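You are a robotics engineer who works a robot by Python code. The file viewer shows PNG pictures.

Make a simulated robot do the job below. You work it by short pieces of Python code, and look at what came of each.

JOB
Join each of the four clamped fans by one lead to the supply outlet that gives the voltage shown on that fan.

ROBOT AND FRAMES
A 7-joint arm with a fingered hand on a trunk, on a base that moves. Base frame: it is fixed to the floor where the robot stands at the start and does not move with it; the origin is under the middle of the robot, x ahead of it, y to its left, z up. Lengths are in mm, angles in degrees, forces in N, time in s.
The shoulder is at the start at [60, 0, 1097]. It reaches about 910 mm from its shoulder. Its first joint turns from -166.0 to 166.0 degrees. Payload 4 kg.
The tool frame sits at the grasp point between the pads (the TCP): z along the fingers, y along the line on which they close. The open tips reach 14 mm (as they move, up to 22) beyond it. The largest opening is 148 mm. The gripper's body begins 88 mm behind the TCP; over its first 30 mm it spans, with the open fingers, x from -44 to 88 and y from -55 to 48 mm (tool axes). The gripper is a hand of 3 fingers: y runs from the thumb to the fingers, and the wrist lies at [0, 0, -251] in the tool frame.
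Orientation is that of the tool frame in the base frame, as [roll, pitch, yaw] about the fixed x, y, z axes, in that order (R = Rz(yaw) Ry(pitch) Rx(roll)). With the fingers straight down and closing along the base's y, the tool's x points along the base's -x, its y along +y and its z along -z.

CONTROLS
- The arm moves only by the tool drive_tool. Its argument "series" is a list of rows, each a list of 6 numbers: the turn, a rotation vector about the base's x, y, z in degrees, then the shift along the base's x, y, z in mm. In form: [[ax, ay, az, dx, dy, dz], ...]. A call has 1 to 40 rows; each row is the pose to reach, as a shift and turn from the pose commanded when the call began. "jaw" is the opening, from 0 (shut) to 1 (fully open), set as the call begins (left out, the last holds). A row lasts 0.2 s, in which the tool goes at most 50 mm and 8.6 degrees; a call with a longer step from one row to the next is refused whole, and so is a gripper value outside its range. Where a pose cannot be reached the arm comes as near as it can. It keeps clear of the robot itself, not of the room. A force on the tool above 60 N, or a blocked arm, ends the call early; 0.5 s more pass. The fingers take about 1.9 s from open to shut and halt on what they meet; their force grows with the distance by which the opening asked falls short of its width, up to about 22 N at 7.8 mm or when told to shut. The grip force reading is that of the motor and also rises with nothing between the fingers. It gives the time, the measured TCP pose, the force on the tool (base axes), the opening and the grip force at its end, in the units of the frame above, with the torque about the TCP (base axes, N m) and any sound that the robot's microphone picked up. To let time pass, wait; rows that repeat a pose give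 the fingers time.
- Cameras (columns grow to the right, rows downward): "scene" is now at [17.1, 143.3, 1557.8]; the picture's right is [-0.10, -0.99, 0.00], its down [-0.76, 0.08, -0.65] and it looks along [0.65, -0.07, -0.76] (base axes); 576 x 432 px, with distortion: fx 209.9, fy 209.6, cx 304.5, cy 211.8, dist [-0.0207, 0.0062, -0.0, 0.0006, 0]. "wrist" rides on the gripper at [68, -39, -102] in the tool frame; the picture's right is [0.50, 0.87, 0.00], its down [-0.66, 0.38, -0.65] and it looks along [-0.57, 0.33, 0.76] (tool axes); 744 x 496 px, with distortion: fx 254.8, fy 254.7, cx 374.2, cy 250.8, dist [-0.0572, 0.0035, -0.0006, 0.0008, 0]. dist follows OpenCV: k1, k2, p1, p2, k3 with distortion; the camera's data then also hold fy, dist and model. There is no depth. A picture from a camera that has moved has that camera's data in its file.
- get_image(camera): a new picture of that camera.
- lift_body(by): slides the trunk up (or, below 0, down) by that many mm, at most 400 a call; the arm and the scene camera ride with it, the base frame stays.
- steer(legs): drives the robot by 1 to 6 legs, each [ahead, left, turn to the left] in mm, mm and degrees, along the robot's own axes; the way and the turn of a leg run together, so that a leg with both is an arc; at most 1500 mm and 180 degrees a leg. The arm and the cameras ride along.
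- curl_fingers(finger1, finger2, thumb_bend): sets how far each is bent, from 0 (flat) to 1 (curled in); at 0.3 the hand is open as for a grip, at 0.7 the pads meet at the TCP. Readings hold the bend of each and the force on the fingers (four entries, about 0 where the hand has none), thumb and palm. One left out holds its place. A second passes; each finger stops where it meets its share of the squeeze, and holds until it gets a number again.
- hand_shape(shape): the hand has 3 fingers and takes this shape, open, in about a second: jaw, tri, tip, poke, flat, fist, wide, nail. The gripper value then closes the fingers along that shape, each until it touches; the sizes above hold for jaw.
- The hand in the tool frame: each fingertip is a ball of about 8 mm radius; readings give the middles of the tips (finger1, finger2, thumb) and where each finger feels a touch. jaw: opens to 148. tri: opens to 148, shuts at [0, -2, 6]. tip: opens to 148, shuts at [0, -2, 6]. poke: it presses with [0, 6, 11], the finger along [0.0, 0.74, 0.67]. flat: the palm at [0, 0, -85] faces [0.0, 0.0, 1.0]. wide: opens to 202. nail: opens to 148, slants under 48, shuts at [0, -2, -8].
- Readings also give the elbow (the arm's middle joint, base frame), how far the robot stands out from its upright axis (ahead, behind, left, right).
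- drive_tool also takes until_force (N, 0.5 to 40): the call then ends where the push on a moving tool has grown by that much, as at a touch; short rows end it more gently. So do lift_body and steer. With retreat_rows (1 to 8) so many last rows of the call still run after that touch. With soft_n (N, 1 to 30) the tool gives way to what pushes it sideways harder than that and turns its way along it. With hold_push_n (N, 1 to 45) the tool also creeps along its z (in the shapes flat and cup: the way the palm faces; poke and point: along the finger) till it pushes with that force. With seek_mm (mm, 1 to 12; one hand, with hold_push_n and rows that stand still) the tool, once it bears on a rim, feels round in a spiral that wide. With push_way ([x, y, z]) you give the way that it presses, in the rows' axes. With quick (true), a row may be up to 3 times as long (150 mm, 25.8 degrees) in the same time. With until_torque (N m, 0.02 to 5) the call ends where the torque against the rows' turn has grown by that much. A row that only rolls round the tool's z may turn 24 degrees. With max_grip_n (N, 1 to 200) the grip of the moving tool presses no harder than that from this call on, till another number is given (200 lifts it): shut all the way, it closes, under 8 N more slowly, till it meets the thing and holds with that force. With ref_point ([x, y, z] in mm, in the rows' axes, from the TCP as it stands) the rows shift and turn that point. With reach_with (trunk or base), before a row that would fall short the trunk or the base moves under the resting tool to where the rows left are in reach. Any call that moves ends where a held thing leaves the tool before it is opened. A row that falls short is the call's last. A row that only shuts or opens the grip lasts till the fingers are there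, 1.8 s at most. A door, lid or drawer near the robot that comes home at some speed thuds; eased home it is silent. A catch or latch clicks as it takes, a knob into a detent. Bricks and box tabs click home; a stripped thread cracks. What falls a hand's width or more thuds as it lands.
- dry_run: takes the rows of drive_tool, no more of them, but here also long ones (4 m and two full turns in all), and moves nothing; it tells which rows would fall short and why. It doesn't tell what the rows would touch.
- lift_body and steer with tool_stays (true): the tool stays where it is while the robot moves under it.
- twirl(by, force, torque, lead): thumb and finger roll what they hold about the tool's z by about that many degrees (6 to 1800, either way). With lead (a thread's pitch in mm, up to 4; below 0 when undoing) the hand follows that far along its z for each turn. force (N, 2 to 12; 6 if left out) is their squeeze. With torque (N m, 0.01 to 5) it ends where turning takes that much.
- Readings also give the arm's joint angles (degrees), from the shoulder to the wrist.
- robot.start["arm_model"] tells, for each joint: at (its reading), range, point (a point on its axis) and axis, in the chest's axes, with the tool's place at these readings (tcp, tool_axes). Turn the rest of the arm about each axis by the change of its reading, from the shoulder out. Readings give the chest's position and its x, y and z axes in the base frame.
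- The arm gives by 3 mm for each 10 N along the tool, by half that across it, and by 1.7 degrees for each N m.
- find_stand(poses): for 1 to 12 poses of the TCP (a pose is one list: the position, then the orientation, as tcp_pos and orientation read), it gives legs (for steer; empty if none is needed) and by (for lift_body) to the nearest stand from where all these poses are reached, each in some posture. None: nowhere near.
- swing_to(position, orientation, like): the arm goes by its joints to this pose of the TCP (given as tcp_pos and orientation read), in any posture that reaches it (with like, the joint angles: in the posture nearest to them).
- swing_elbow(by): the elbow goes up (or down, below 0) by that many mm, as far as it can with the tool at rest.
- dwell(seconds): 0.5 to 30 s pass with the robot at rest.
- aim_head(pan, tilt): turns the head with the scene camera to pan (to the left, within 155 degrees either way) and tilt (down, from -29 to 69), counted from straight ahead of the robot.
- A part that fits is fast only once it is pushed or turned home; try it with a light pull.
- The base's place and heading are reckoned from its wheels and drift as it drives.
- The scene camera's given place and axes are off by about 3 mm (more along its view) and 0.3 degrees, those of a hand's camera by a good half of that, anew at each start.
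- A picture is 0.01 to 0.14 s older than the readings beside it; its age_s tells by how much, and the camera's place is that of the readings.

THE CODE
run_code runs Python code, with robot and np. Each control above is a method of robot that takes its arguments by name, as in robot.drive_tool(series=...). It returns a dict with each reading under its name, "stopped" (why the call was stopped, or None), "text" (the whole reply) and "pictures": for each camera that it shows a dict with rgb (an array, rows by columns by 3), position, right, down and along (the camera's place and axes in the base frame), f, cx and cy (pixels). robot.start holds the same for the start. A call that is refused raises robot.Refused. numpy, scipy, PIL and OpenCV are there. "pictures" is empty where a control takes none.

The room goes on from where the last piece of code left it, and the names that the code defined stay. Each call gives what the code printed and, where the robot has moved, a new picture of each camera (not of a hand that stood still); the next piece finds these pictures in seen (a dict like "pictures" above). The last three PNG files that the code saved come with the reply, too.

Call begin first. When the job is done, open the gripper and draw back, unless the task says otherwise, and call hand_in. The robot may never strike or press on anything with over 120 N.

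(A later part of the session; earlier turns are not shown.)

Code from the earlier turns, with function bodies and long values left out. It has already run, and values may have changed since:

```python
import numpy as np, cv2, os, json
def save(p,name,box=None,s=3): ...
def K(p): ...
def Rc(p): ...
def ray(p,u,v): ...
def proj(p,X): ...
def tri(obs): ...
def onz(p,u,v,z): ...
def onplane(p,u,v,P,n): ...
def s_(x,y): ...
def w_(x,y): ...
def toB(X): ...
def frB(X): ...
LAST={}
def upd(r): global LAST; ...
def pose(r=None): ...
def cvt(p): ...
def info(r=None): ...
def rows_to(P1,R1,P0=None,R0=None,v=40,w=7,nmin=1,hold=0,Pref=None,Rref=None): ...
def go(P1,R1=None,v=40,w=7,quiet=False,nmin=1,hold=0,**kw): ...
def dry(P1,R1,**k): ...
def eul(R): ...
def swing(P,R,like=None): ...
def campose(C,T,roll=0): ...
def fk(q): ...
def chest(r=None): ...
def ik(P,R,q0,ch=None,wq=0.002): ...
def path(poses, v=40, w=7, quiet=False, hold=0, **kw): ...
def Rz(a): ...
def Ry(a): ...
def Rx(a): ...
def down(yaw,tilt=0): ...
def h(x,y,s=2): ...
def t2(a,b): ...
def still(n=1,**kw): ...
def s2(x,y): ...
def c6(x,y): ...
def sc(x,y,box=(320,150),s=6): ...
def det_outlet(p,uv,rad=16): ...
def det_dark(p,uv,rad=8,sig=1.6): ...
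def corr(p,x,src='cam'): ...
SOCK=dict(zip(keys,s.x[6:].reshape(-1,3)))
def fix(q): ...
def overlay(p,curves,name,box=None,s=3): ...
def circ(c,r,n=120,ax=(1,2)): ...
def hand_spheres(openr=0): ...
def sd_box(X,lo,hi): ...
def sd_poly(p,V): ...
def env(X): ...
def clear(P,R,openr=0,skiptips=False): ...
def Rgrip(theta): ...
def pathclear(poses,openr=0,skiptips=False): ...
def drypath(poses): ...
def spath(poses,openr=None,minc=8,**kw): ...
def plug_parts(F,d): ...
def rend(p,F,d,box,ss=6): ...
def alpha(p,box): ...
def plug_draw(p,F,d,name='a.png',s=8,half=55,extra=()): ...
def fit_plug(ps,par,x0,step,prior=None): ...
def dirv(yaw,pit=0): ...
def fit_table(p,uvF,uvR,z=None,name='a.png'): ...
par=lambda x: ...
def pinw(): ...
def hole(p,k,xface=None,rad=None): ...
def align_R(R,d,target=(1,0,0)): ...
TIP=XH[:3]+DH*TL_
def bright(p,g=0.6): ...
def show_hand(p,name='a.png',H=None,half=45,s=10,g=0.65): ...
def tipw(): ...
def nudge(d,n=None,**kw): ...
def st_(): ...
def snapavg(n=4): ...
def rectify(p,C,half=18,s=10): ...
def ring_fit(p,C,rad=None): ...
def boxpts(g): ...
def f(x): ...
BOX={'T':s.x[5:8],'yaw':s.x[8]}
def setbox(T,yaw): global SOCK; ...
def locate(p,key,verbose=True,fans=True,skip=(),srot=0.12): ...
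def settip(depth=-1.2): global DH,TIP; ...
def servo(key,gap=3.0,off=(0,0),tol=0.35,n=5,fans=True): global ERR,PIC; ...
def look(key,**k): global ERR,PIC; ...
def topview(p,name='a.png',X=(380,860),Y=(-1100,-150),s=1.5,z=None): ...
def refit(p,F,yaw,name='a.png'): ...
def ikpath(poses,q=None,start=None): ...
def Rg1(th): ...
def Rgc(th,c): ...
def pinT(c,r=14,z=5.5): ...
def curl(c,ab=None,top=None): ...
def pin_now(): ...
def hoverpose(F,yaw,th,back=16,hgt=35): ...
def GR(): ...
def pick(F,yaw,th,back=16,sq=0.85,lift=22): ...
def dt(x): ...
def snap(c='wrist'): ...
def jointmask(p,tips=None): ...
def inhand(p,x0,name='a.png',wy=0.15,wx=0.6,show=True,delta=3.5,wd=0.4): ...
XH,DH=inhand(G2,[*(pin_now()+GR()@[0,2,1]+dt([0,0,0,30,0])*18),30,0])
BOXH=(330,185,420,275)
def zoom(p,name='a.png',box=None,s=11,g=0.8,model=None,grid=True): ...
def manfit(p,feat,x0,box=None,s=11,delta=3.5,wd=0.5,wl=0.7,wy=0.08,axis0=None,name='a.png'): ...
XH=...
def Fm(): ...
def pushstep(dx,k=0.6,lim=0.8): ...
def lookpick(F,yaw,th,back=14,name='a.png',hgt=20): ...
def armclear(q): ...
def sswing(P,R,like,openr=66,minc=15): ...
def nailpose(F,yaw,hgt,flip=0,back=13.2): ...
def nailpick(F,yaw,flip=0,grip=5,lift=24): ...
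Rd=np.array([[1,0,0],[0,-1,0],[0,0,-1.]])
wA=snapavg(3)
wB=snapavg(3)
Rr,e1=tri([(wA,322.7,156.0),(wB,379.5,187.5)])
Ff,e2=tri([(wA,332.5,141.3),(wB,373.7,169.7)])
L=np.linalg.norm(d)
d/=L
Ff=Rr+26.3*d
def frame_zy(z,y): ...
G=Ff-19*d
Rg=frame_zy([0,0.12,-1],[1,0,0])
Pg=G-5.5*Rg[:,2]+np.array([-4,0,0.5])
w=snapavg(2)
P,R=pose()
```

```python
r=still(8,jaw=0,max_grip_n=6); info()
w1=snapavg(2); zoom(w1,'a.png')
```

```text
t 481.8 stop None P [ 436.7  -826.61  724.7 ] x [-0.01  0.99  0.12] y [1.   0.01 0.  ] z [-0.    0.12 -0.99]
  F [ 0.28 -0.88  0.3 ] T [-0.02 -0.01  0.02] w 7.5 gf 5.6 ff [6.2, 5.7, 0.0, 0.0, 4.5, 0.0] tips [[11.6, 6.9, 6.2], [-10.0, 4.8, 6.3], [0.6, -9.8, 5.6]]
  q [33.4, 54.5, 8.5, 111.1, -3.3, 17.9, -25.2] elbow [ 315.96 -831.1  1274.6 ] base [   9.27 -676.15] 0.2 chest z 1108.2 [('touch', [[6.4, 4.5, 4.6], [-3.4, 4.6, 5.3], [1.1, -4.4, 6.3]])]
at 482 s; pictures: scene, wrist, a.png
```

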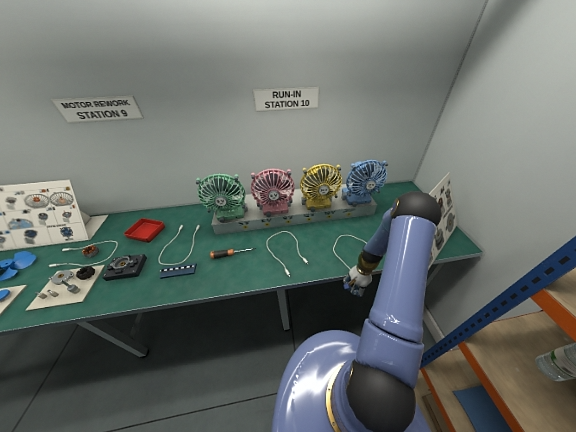

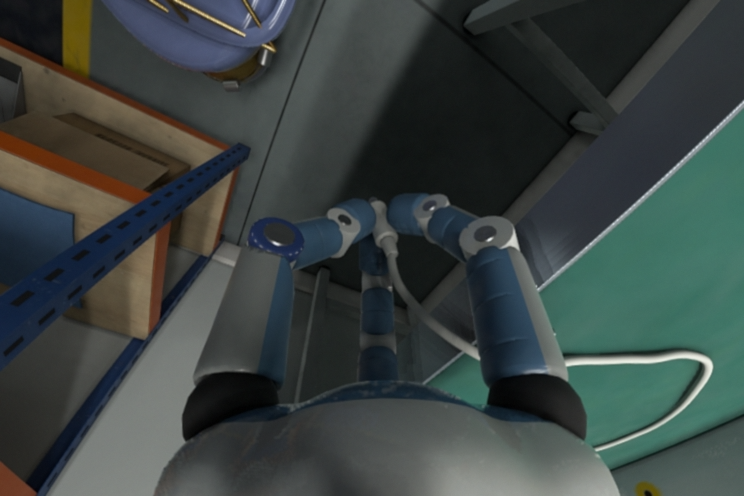

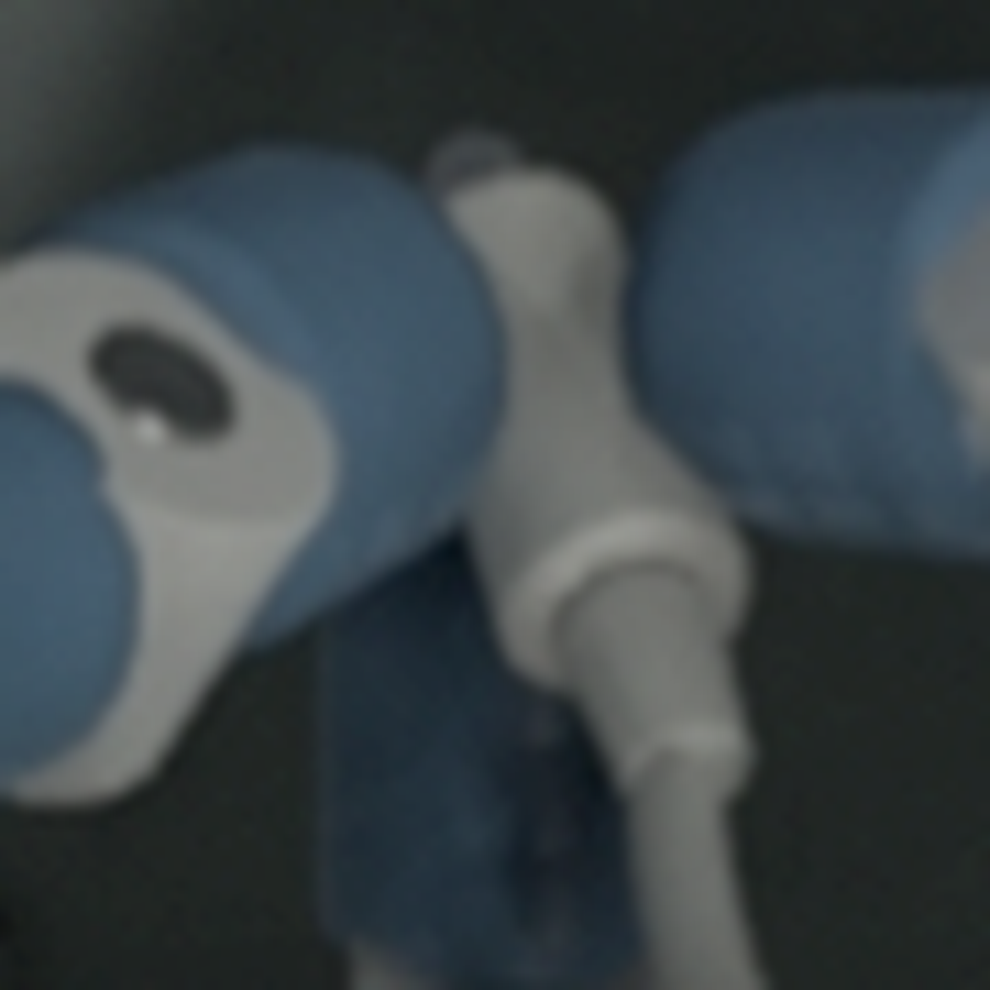

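```python
r=still(5,jaw=0,max_grip_n=12); info()
w2=snapavg(2); zoom(w2,'a.png')
r=still(5,jaw=0,max_grip_n=200); info()
upd(robot.dwell(seconds=2)); info()
w3=snapavg(2); zoom(w3,'b.png')
```

```text
t 482.9 stop None P [ 436.7  -826.61  724.7 ] x [-0.01  0.99  0.12] y [1.   0.01 0.  ] z [-0.    0.12 -0.99]
  F [-0.67 -0.8  -0.3 ] T [-0.02 -0.04 -0.02] w 7.7 gf 12.0 ff [11.7, 10.4, 0.0, 0.0, 9.3, 0.1] tips [[11.3, 7.0, 5.9], [-9.3, 5.1, 5.4], [0.1, -9.9, 4.2]]
  q [33.4, 54.5, 8.5, 111.1, -3.3, 17.9, -25.2] elbow [ 315.96 -831.1  1274.6 ] base [   9.27 -676.15] 0.2 chest z 1108.2 [('touch', [[8.3, 3.8, 5.1], [-4.5, 4.6, 5.3], [0.0, -4.4, 6.3]])]
t 484.0 stop None P [ 436.7  -826.61  724.7 ] x [-0.01  0.99  0.12] y [1.   0.01 0.  ] z [-0.    0.12 -0.99]
  F [ 0.09 -0.04  0.3 ] T [ 0.04  0.06 -0.01] w 8.5 gf 22.1 ff [21.0, 18.4, 0.0, 0.0, 17.0, 0.0] tips [[12.1, 6.2, 4.4], [-8.0, 5.5, 5.2], [0.5, -7.8, 4.6]]
  q [33.4, 54.5, 8.5, 111.1, -3.3, 17.9, -25.2] elbow [ 315.96 -831.1  1274.6 ] base [   9.27 -676.15] 0.2 chest z 1108.2 [('touch', [[8.3, 4.2, 4.4], [-4.5, 4.2, 4.8], [2.0, -4.2, 6.2]])]
t 486.0 stop None P [ 436.7  -826.61  724.7 ] x [-0.01  0.99  0.12] y [1.   0.01 0.  ] z [-0.    0.12 -0.99]
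  F [0.3 0.2 0.2] T [0.   0.   0.02] w 8.5 gf 21.5 ff [21.9, 19.2, 0.0, 0.1, 16.5, 0.0] tips [[12.1, 6.2, 4.4], [-8.0, 5.5, 5.2], [0.5, -7.8, 4.6]]
  q [33.4, 54.5, 8.5, 111.1, -3.3, 17.9, -25.2] elbow [ 315.96 -831.1  1274.6 ] base [   9.27 -676.15] 0.2 chest z 1108.2 [('touch', [[8.6, 4.1, 4.8], [-3.0, 4.2, 4.4], [1.4, -3.5, 4.7]])]
at 486 s; pictures: scene, wrist, a.png, b.png
```

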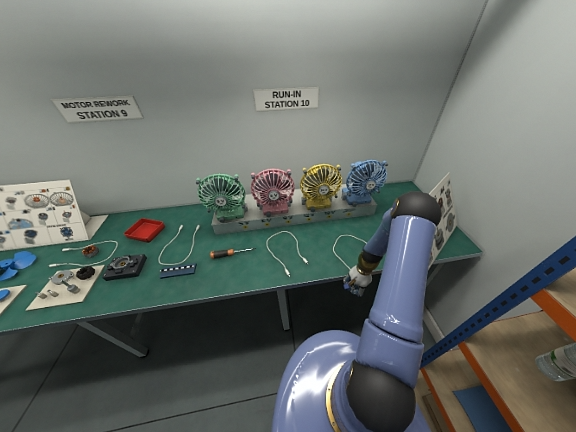

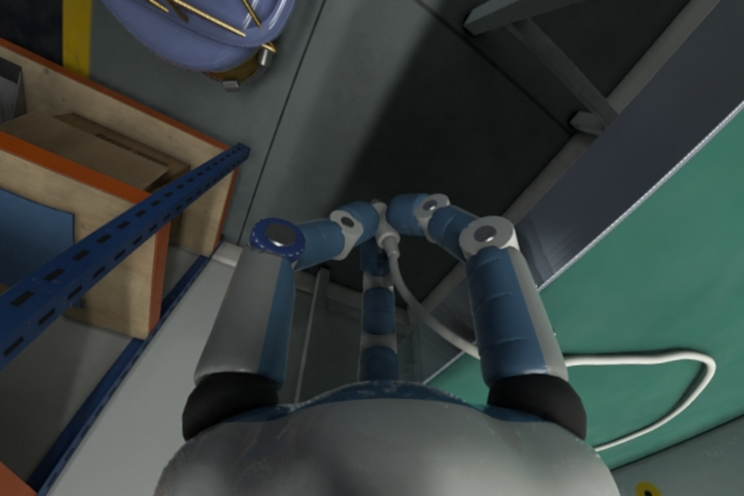

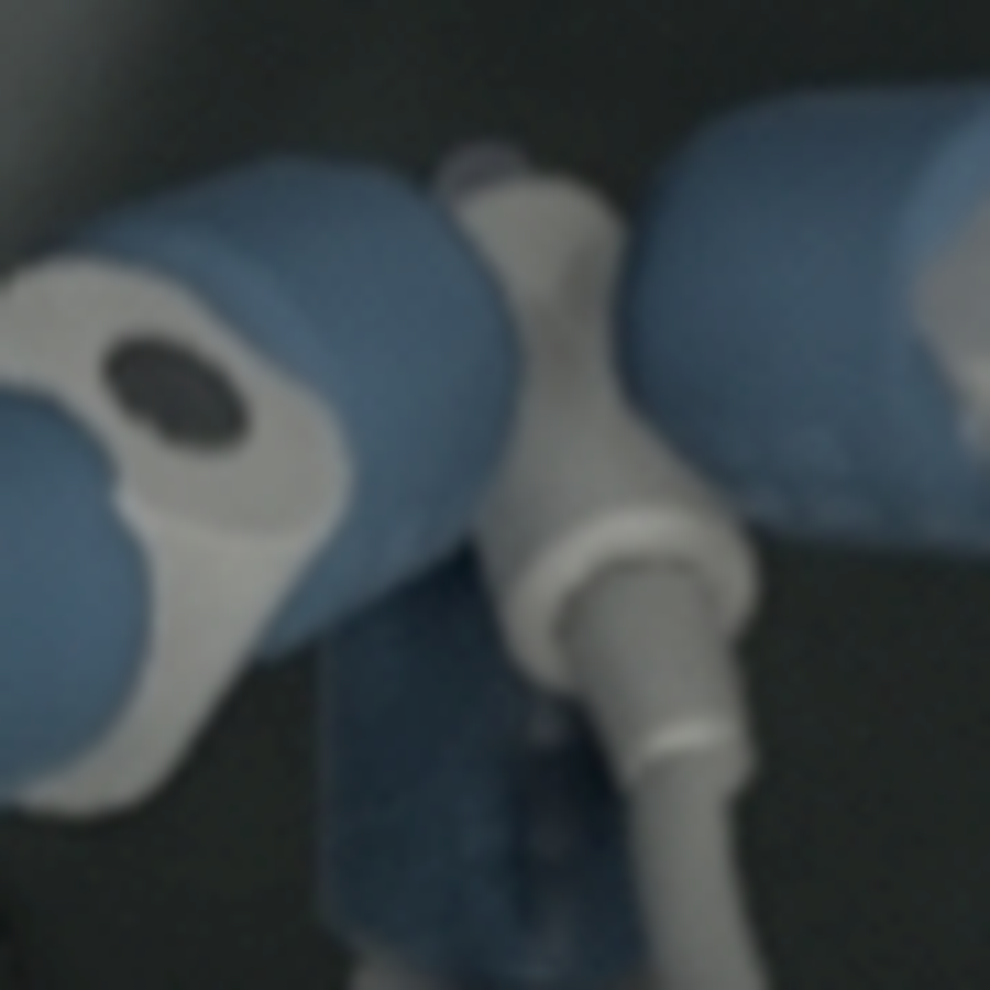

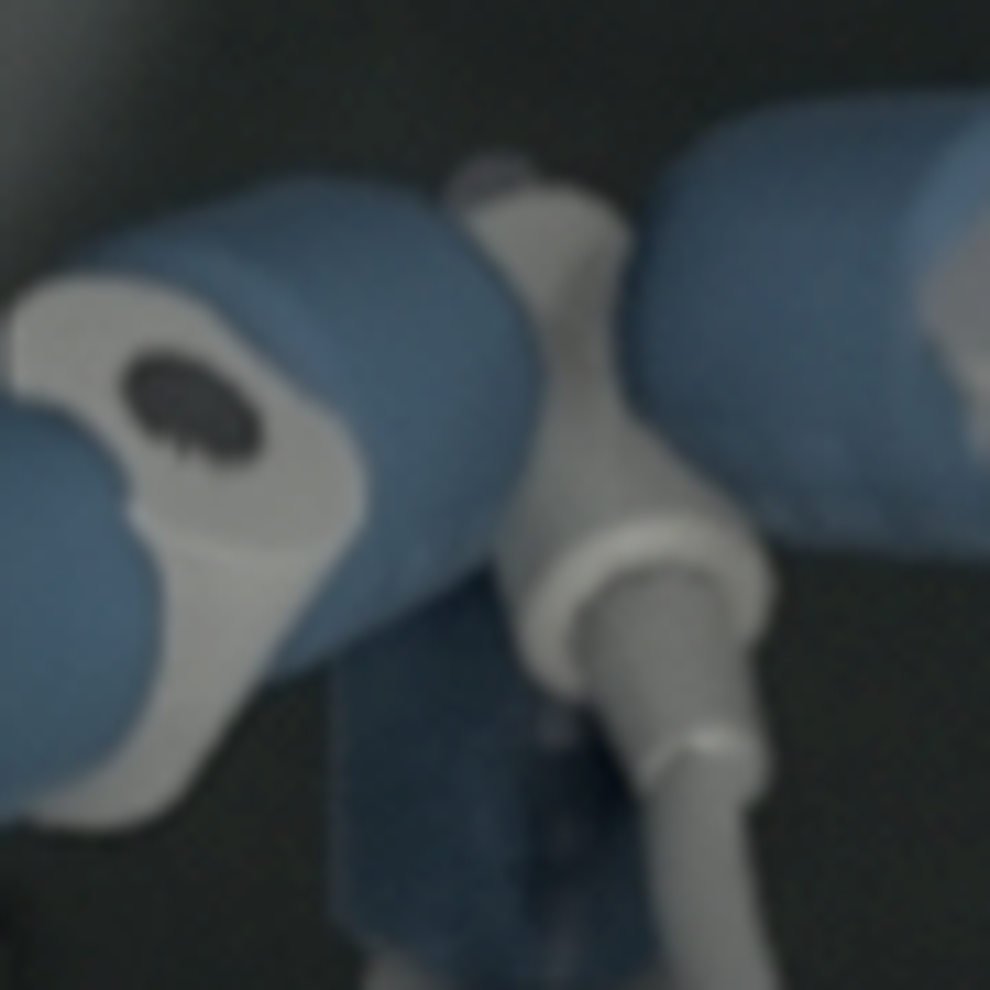

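```python
P,R=pose()
r=go(P-110*R[:,2],R,v=10)
import io
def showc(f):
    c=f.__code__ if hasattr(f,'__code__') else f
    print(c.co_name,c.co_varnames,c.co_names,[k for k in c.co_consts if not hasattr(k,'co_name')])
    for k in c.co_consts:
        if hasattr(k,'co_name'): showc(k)
for f in (manfit,settip,dt,servo,locate,look,pushstep,Fm,align_R,nudge,zoom,setbox,boxpts): showc(f)
print(XH,DH,TIP,BOX,SOCK)
```

```text
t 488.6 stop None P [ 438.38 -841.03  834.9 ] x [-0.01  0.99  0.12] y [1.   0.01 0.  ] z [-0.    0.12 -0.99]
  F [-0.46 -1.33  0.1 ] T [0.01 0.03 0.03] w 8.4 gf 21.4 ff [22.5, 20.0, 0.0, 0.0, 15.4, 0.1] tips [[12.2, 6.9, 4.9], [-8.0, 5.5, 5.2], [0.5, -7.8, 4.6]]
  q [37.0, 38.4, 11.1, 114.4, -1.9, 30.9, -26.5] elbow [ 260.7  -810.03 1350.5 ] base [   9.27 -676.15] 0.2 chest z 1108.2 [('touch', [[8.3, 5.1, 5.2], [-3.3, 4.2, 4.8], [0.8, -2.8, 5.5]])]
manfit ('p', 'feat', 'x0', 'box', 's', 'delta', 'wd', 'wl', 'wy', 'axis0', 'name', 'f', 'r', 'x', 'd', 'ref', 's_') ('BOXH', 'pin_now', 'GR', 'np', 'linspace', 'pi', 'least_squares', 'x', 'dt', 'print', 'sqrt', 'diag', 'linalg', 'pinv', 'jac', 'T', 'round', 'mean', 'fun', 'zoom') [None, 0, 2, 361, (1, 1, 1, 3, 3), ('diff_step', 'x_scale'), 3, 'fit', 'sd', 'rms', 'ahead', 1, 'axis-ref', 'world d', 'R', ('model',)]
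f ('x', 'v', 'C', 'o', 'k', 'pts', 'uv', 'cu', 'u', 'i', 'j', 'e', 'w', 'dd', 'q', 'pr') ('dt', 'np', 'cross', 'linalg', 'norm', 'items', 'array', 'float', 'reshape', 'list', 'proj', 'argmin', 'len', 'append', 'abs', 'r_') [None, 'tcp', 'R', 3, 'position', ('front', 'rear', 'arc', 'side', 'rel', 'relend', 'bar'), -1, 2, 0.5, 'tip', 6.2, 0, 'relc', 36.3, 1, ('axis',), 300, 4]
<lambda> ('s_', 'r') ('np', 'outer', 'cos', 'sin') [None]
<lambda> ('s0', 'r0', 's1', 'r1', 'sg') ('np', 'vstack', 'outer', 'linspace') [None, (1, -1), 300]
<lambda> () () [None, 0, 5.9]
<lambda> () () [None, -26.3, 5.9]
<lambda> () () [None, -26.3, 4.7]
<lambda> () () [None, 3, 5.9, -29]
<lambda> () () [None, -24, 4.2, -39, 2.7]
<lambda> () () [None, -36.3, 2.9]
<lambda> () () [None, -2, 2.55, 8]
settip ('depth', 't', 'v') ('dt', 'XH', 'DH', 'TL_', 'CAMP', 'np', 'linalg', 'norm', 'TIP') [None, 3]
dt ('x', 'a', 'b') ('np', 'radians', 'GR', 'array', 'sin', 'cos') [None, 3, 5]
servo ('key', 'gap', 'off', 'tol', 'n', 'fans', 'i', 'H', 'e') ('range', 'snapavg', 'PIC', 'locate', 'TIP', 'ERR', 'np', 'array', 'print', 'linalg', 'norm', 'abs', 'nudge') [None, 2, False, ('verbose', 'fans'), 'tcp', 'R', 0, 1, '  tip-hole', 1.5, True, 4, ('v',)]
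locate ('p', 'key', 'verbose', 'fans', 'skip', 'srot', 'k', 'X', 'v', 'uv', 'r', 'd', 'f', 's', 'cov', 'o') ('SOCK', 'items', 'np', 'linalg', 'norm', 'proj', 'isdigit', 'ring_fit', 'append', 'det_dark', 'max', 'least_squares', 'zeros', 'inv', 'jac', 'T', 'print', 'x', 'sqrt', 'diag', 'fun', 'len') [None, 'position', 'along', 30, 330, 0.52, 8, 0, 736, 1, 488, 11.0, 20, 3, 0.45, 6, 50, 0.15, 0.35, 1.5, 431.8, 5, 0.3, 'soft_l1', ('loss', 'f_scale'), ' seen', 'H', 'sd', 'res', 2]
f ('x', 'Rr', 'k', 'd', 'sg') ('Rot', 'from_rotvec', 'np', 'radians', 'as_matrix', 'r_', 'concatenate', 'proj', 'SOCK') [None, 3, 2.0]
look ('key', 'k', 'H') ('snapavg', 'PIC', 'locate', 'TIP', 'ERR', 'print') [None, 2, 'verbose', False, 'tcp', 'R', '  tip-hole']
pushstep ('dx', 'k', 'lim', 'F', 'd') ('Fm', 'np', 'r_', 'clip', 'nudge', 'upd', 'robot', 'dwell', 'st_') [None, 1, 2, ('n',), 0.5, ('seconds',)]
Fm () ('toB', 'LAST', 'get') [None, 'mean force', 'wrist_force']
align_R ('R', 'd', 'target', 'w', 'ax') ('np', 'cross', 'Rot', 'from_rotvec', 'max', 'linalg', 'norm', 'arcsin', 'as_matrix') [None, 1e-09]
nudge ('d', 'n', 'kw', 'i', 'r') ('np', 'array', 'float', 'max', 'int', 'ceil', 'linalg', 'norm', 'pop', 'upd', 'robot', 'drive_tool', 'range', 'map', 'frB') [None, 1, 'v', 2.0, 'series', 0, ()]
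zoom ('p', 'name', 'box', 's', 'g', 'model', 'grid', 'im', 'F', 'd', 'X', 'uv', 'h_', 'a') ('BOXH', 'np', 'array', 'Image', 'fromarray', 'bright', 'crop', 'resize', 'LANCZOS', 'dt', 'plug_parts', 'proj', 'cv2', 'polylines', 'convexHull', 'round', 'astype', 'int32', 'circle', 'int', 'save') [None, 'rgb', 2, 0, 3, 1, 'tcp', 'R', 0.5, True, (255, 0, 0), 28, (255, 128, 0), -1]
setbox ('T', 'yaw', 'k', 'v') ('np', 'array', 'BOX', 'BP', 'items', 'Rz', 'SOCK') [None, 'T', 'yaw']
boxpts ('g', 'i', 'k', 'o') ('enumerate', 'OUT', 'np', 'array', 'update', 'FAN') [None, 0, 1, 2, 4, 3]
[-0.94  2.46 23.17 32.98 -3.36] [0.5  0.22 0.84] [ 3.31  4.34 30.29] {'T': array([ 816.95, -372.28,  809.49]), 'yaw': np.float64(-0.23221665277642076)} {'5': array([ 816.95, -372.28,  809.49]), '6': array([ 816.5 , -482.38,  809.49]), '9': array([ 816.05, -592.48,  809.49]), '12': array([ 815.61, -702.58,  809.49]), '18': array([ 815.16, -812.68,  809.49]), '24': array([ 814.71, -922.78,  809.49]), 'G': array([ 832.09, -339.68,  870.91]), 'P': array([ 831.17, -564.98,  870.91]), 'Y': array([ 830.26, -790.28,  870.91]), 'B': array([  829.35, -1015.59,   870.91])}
at 489 s; pictures: scene, wrist
```

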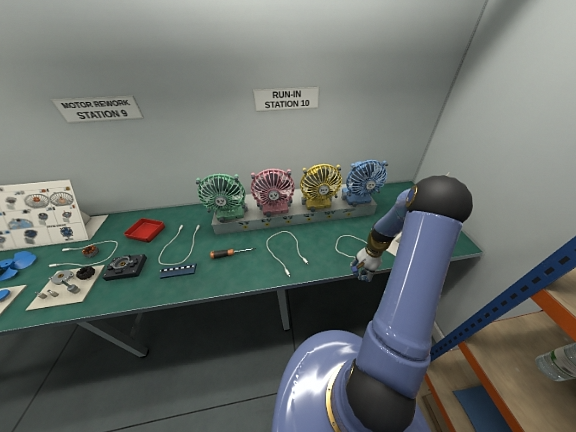

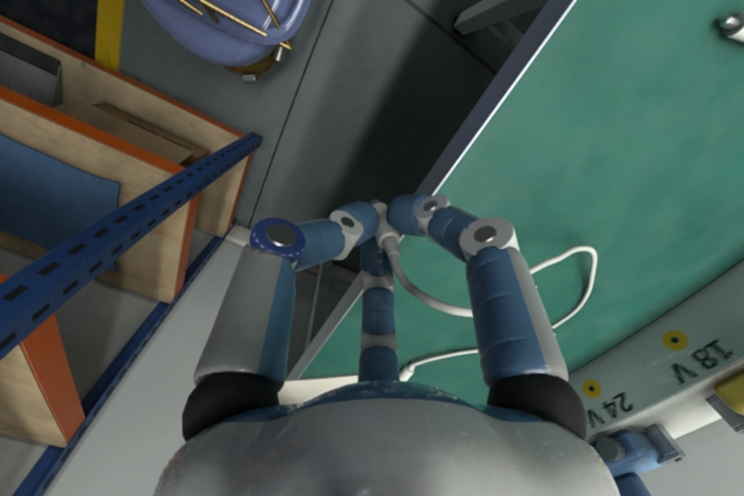

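```python
CC='T'
print(dt([0,0,0,20,0]),dt([0,0,0,20,5]))
print(Rgrip(72), Rgrip(72).T@np.array([1,0,0]))
P,R=pose()
poses=[(np.array([500,-810,900.]),Rz(90)@Rd),(np.array([540,-780,910.]),Ry(-10)@Rz(20)@Rd),(np.array([600,-740,910.]),Ry(-35)@Rz(-50)@Rd),(np.array([680,-705,900.]),Ry(-60)@Rz(-90)@Rd),(np.array([740,-703,850.]),Rgrip(72)),(np.array([785,-703,812.]),Rgrip(72))]
print(Ry(-72)@Rz(-90)@Rd)
ikpath(poses)
for P_,R_ in poses: print(clear(P_,R_))
```

```text
[ 0.   -0.34  0.94] [ 0.09 -0.34  0.94]
[[ 0.   -0.31  0.95]
 [-1.    0.    0.  ]
 [-0.   -0.95 -0.31]] [ 0.   -0.31  0.95]
[[ 0.   -0.31  0.95]
 [-1.   -0.    0.  ]
 [ 0.   -0.95 -0.31]]
[ 500. -810.  900.] [ 23.  33.   8. 106.  -6.  41. -12.] 0.0 elbow [ 266. -757. 1370.]
[ 540. -780.  910.] [  8.  31.  -7. 109.  12.  31.  47.] 0.0 elbow [ 269. -708. 1378.]
[ 600. -740.  910.] [ 30.  33.  25. 120.  49.  -8.  76.] 0.0 elbow [ 258. -770. 1372.]
[ 680. -705.  900.] [ 51.  67.  58. 117.  17. -47. 116.] 0.0 elbow [ 293. -902. 1220.]
[ 740. -703.  850.] [ 46.  85.  54. 102.  -7. -52. 122.] 0.0 elbow [ 323. -897. 1118.]
[ 785. -703.  812.] [ 40.  91.  54.  87. -10. -45. 123.] 0.0 elbow [ 343. -870. 1080.]
{}
{}
{}
{}
{'bench': 50.8, 'box': 57.3, 'foot': 54.7}
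{'bench': 12.8, 'box': 12.0, 'foot': 30.4}
at 489 s; pictures: none, as the robot has not moved
```

```python
r=spath(poses[:2],v=15,w=6)
print(drypath(poses[2:5]))
r=spath(poses[2:3],v=15,w=6)
print(drypath(poses[3:5]))
```

```text
clear {'bench': 52.9}
t 493.0 stop None P [ 538.5  -779.36  909.6 ] x [0.93 0.34 0.16] y [ 0.34 -0.94  0.06] z [ 0.17 -0.   -0.98]
  F [ 0.26 -0.66  0.1 ] T [ 0.02  0.   -0.01] w 8.2 gf 21.8 ff [23.9, 20.8, 0.1, 0.0, 14.6, 0.0] tips [[12.2, 6.9, 4.9], [-8.0, 5.5, 5.2], [0.5, -7.8, 4.6]]
  q [7.2, 31.0, -8.4, 108.8, 13.1, 31.4, 45.5] elbow [ 273.62 -706.06 1378.8 ] base [   9.27 -676.15] 0.2 chest z 1108.2 [('touch', [[8.0, 4.5, 5.2], [-4.1, 3.4, 5.0], [0.6, -2.9, 5.3]])]
every row is in reach
clear {}
t 496.2 stop None P [ 601.27 -740.03  908.1 ] x [ 0.52 -0.77  0.37] y [-0.63 -0.64 -0.44] z [ 0.58 -0.   -0.82]
  F [ 0.24 -0.21 -0.5 ] T [-0.02  0.04  0.  ] w 7.8 gf 21.7 ff [24.2, 20.4, 0.0, 0.1, 13.9, 0.0] tips [[12.2, 6.9, 4.9], [-8.0, 5.5, 5.2], [0.5, -7.8, 4.6]]
  q [33.5, 34.5, 28.4, 119.5, 53.4, -9.4, 70.6] elbow [ 256.82 -779.35 1366.7 ] base [   9.27 -676.15] 0.2 chest z 1108.4 [('touch', [[8.6, 5.4, 4.6], [-4.4, 3.7, 5.0], [0.8, -2.6, 5.2]])]
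every row is in reach
at 496 s; pictures: scene, wrist
```

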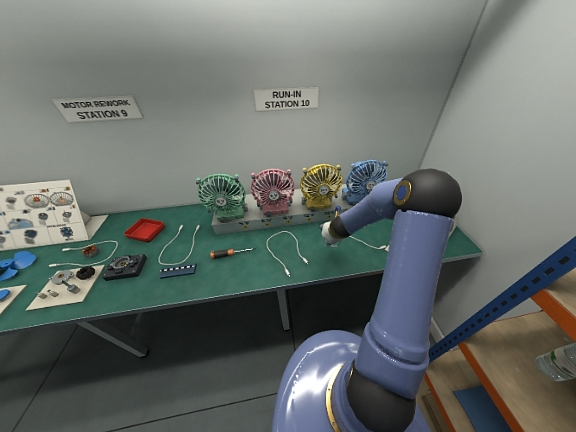

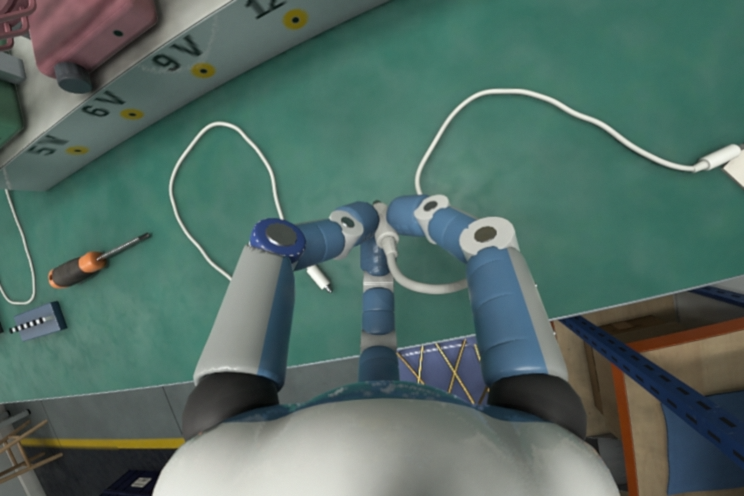

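```python
r=spath([poses[3],(np.array([735,-703,835.]),Rgrip(72))],v=15,w=6)
w=snapavg(3); zoom(w,'a.png'); save(w,'w.png',s=2)
```

```text
clear {'bench': 35.8}
t 499.5 stop None P [ 735.37 -701.67  837.  ] x [ 0.01 -1.   -0.  ] y [-0.31  0.   -0.95] z [ 0.95  0.01 -0.31]
  F [ 0.06  0.41 -0.7 ] T [-0.02  0.02 -0.01] w 6.9 gf 22.5 ff [24.8, 20.7, 0.0, 0.1, 13.1, 0.0] tips [[12.2, 6.9, 4.9], [-8.0, 5.5, 5.2], [-0.3, -7.2, 5.6]]
  q [49.8, 91.7, 59.3, 102.0, -8.9, -51.1, 113.9] elbow [ 310.01 -912.6  1078.5 ] base [   9.27 -676.15] 0.2 chest z 1108.4 [('touch', [[7.0, 5.5, 5.1], [-3.6, 3.6, 5.4], [1.0, -2.9, 5.7]])]
at 499 s; pictures: scene, wrist, a.png, w.png
```

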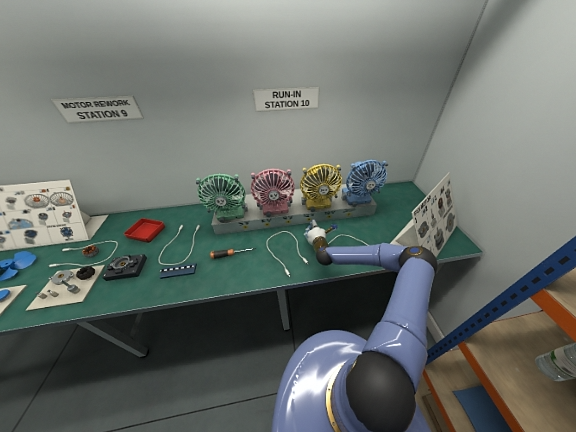

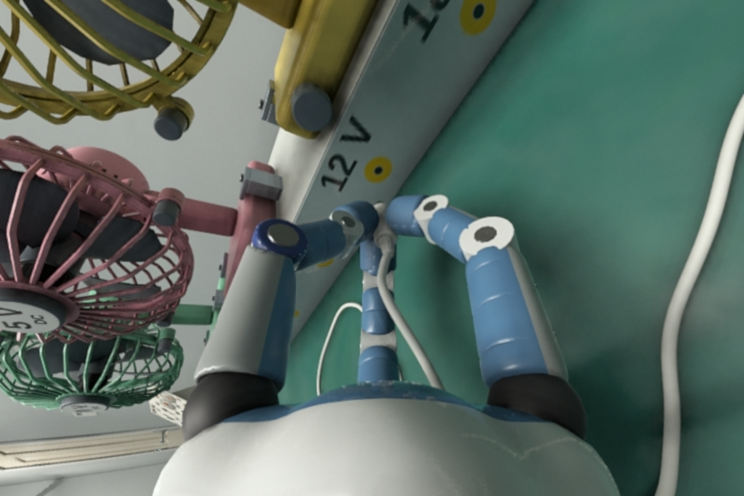

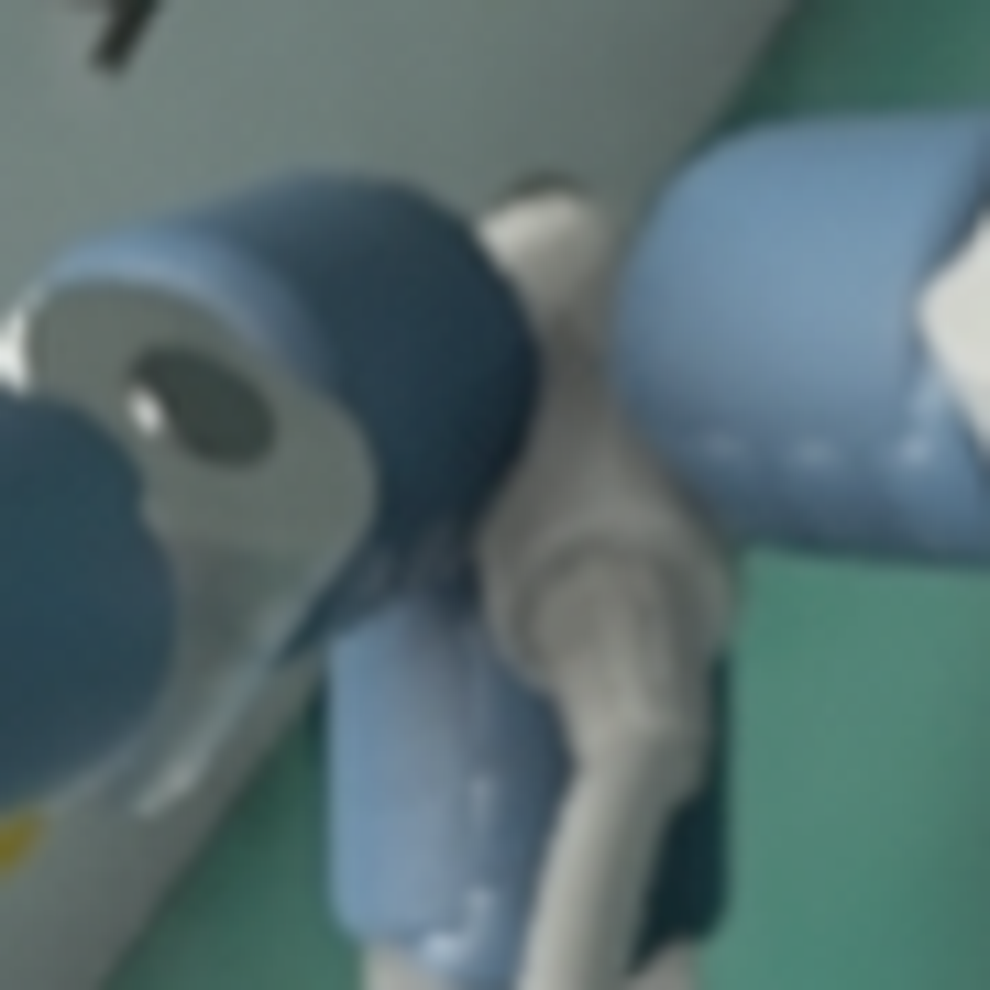

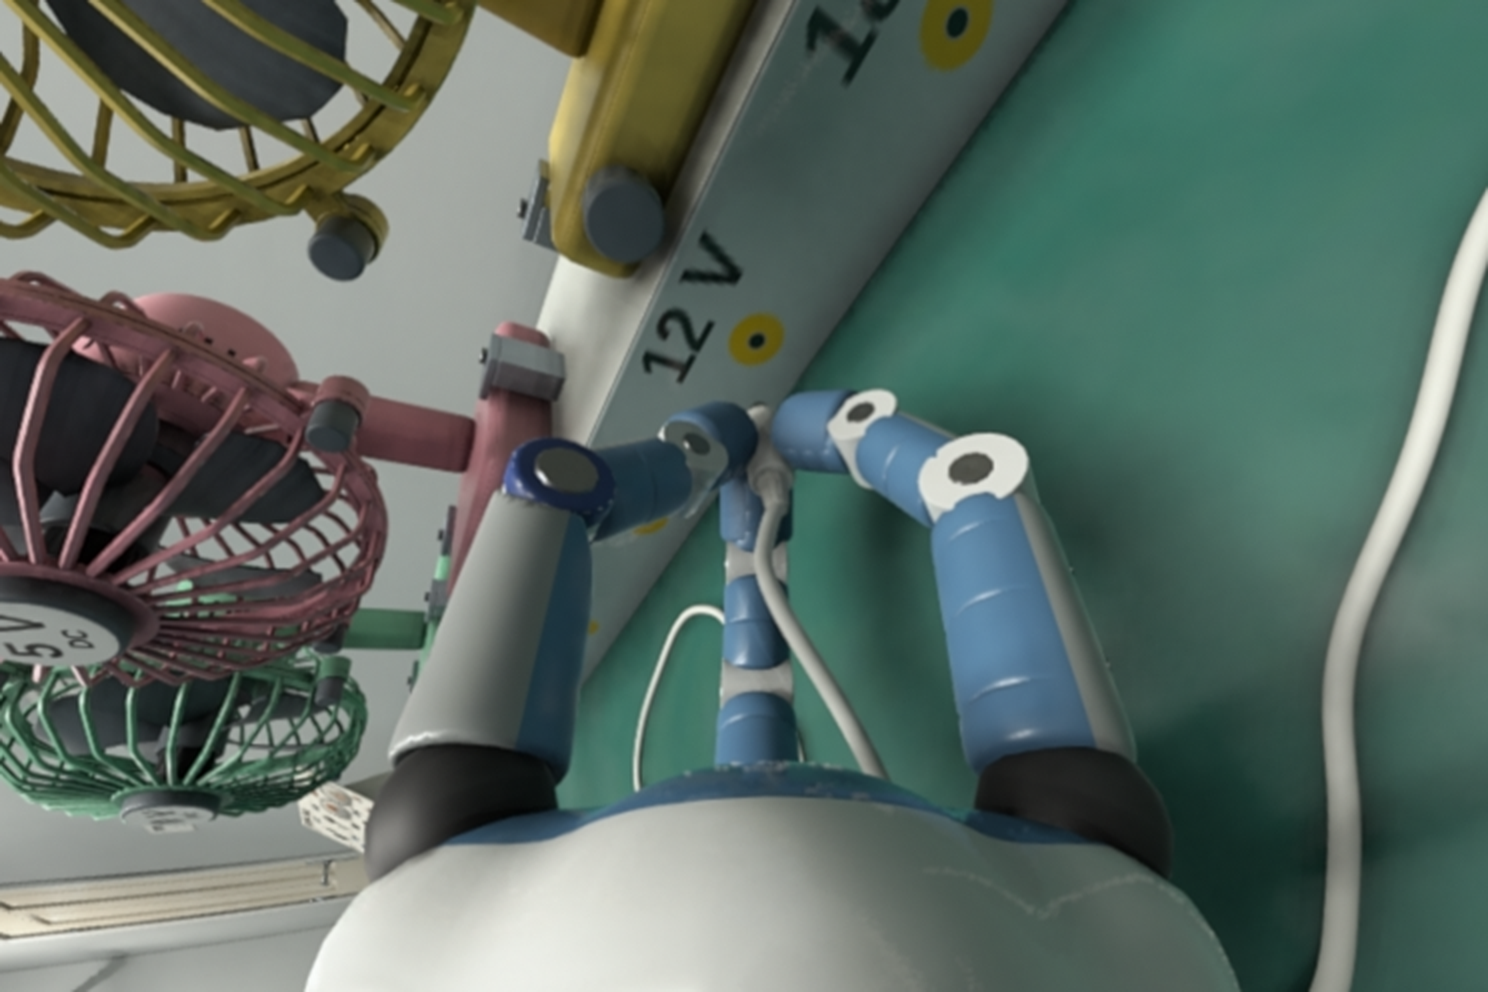

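```python
from scipy.optimize import least_squares
def chuckC():
    t=np.array(LAST['tips'] if 'tips' in LAST else LAST['fingertips'],float)
    return t
print([k for k in LAST.keys()])
x3=manfit(w3,{'front':[(470,215),(510,194),(560,186),(600,198),(628,230)],'rear':[(522,635),(545,688),(770,590),(745,535),(660,516),(570,555)],'relc':[(703,775)],'bar':[(447,185),(535,180)]},[0,-4,22,18,0],axis0=np.array([1.8,1.8,5.0]),name='a.png')
print(x3)
x=manfit(w,{'front':[(487,225),(520,203),(560,193),(592,204)],'rear':[(485,580),(503,645),(545,688),(738,605),(560,538),(620,520),(685,537)],'relc':[(632,768)]},[0,-3,22,12,0],axis0=np.array([1.6,2.2,5.0]),name='b.png')
print(x)
```

```text
['stopped', 'text', 'time_s', 'tcp_pos', 'orientation', 'wrist_force', 'wrist_torque', 'grip_width', 'grip_force', 'shape', 'bend', 'finger forces', 'fingertips', 'touch', 'joint angles', 'elbow', "joints allow a turn about the tool's z of", 'trunk travel left (down, up)', 'robot x, y, heading', 'stands out', 'chest position', 'chest axes', 'head pan, tilt', 'pictures']
fit [ 1.67 -0.54 19.78 11.82 -2.11] sd [0.59 0.37 1.24 0.66 0.61] rms 0.5 ahead 14.9 axis-ref [0.42 0.72 0.17] world d [-0.21  0.08 -0.98]
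[ 1.67 -0.54 19.78 11.82 -2.11]
fit [ 0.54  2.48 23.59  5.06  1.65] sd [0.68 0.46 1.23 0.79 0.8 ] rms 1.06 ahead 18.5 axis-ref [-1.6   1.9   0.21] world d [ 0.97 -0.02 -0.23]
[ 0.54  2.48 23.59  5.06  1.65]
at 499 s; pictures: a.png, b.png
```

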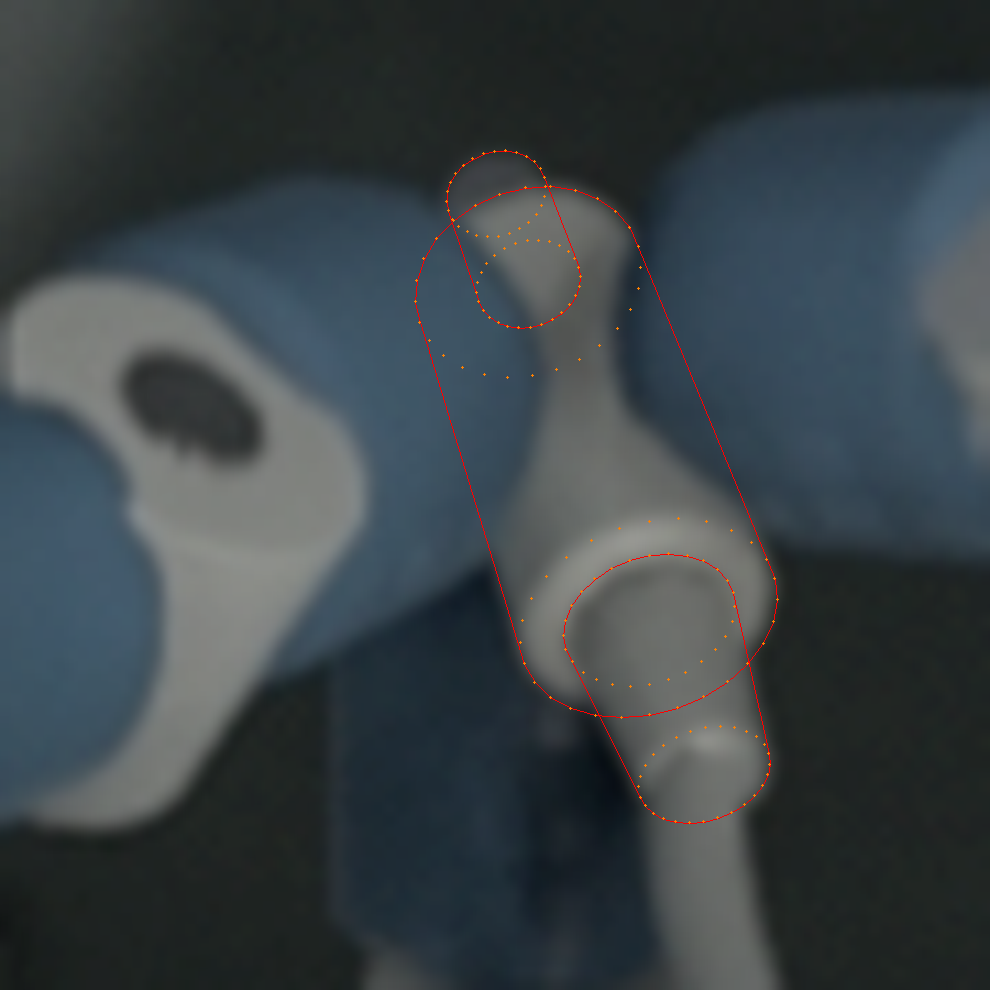

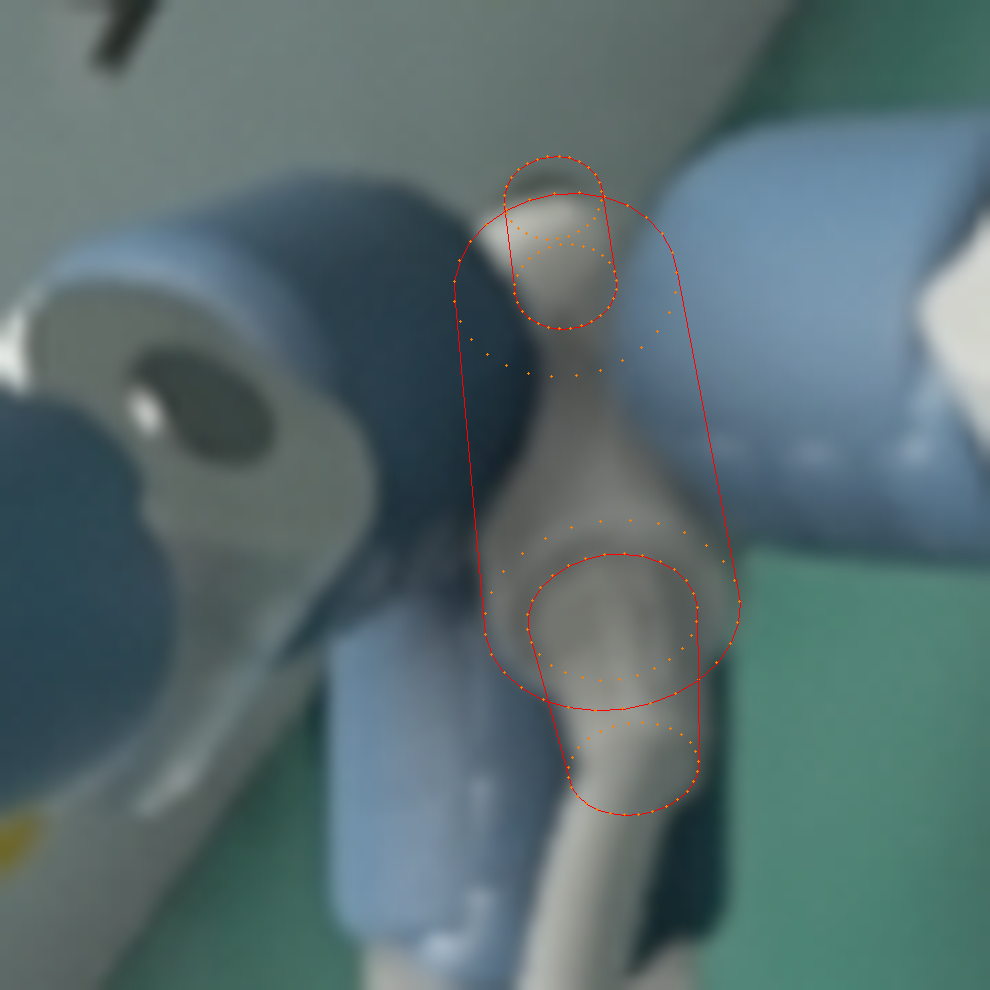

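```python
def circ3(t):
    t=np.array(t,float)[:,:2]; A=2*(t[1:]-t[0]); b=(t[1:]**2).sum(1)-(t[0]**2).sum(); c=np.linalg.solve(A,b); return c,np.linalg.norm(t[0]-c)
def cfit(p,feat,x0,C,name='a.png',sc_=0.6,box=None,s=11):
    box=box or BOXH
    th=np.linspace(0,2*np.pi,181)
    def f(x):
        F=x[:3];d=dt(x)
        Fw=p['tcp']+p['R']@F; dw=p['R']@d
        a=np.cross(dw,p['position']-Fw);a/=np.linalg.norm(a);b=np.cross(dw,a)
        def ring(s_,r): return proj(p,Fw+s_*dw+r*(np.outer(np.cos(th),a)+np.outer(np.sin(th),b)))
        def lines(s0,r0,s1,r1): return proj(p,np.vstack([Fw+np.outer(np.linspace(s0,s1,200),dw)+sg*np.outer(np.linspace(r0,r1,200),a) for sg in (1,-1)]))
        o=[]
        for k,pts in feat.items():
            uv=np.array(pts,float).reshape(-1,2)/s+np.array(box[:2])-0.5
            if k=='relc': o+=list((proj(p,(Fw-36.3*dw)[None])[0]-uv[0])/0.6); continue
            if k=='tip': o+=list((proj(p,(Fw+6.2*dw)[None])[0]-uv[0])/0.5); continue
            cu={'front':lambda:ring(0,5.9),'rear':lambda:ring(-26.3,5.9),'side':lambda:lines(3,5.9,-29,5.9),'bar':lambda:lines(-2,2.55,8,2.55),'nose':lambda:ring(7.0,2.3),'rel':lambda:lines(-24,4.2,-39,2.7)}[k]()
            for u in uv:
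                i=np.argmin(((cu-u)**2).sum(1)); j=i+1 if i+1<len(cu) and np.linalg.norm(cu[i+1]-cu[i])<2 else i-1
                e=cu[j]-cu[i]; e/=np.linalg.norm(e)+1e-12; q=u-cu[i]; o.append((e[0]*q[1]-e[1]*q[0])*(1 if j>i else -1)/0.4)
        t=(C[2]-F[2])/d[2]; o+=list(((F+t*d)[:2]-C[:2])/sc_)
        return np.array(o)
    r=least_squares(f,np.array(x0,float),x_scale=(1,1,1,3,3),diff_step=None,jac='3-point')
    x=r.x; sd=np.sqrt(np.diag(np.linalg.pinv(r.jac.T@r.jac)))
    print('fit',x.round(2),'sd',sd.round(2),'rms',np.sqrt(np.mean(r.fun**2)).round(2),'axis res',(r.fun[-2:]*sc_).round(2),'world d',(p['R']@dt(x)).round(3))
    zoom(p,name,model=x)
    return x
print(circ3(LAST['fingertips']),circ3([[7.9,4.8],[-3.8,3.8],[0.9,-2.9]]))
x3=cfit(w3,{'front':[(470,215),(510,194),(560,186),(600,198),(628,230)],'rear':[(522,635),(545,688),(770,590),(745,535),(660,516),(570,555)],'relc':[(703,775)],'nose':[(447,185),(465,160),(495,151),(525,165)]},[1,-1,21,12,0],np.array([2,2.5,5.0]),name='a.png')
x=cfit(w,{'front':[(487,225),(520,203),(560,193)],'rear':[(485,580),(503,645),(545,688),(738,605),(560,538),(620,520),(685,537)],'relc':[(632,768)],'nose':[(505,190),(545,172),(578,186)]},[1,1,21,6,0],np.array([2,3.2,5.0]),name='b.png')
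for th in (76,78,80,82):
    R_=Rgrip(th); P_=SOCK['12']+np.array([8,0,0])-R_@(x[:3]+8*dt(x)); print(th,P_,clear(P_,R_))
```

```text
(array([2.32, 3.07]), np.float64(10.598988496695009)) (array([2.16, 2.98]), np.float64(6.018030433014542))
fit [ 42.47 -30.6  -59.96 -15.8  -26.13] sd [0.23 0.16 0.27 0.1  0.14] rms 40.73 axis res [  7.36 -14.72] world d [ 0.25 -0.34 -0.91]
fit [ 36.58 -23.86 -52.28 -23.91 -22.27] sd [0.13 0.11 0.25 0.04 0.27] rms 41.7 axis res [ 8.92 -1.67] world d [ 0.69  0.38 -0.62]
76 [ 862.72 -669.03  778.24] {'bench': -24.2, 'box': -43.3, 'foot': 33.5}
78 [ 863.79 -669.03  779.63] {'bench': -24.3, 'box': -42.9, 'foot': 33.3}
80 [ 864.8  -669.03  781.05] {'bench': -24.5, 'box': -42.8, 'foot': 33.2}
82 [ 865.77 -669.03  782.5 ] {'bench': -24.6, 'box': -44.0, 'foot': 33.0}
at 499 s; pictures: a.png, b.png
```

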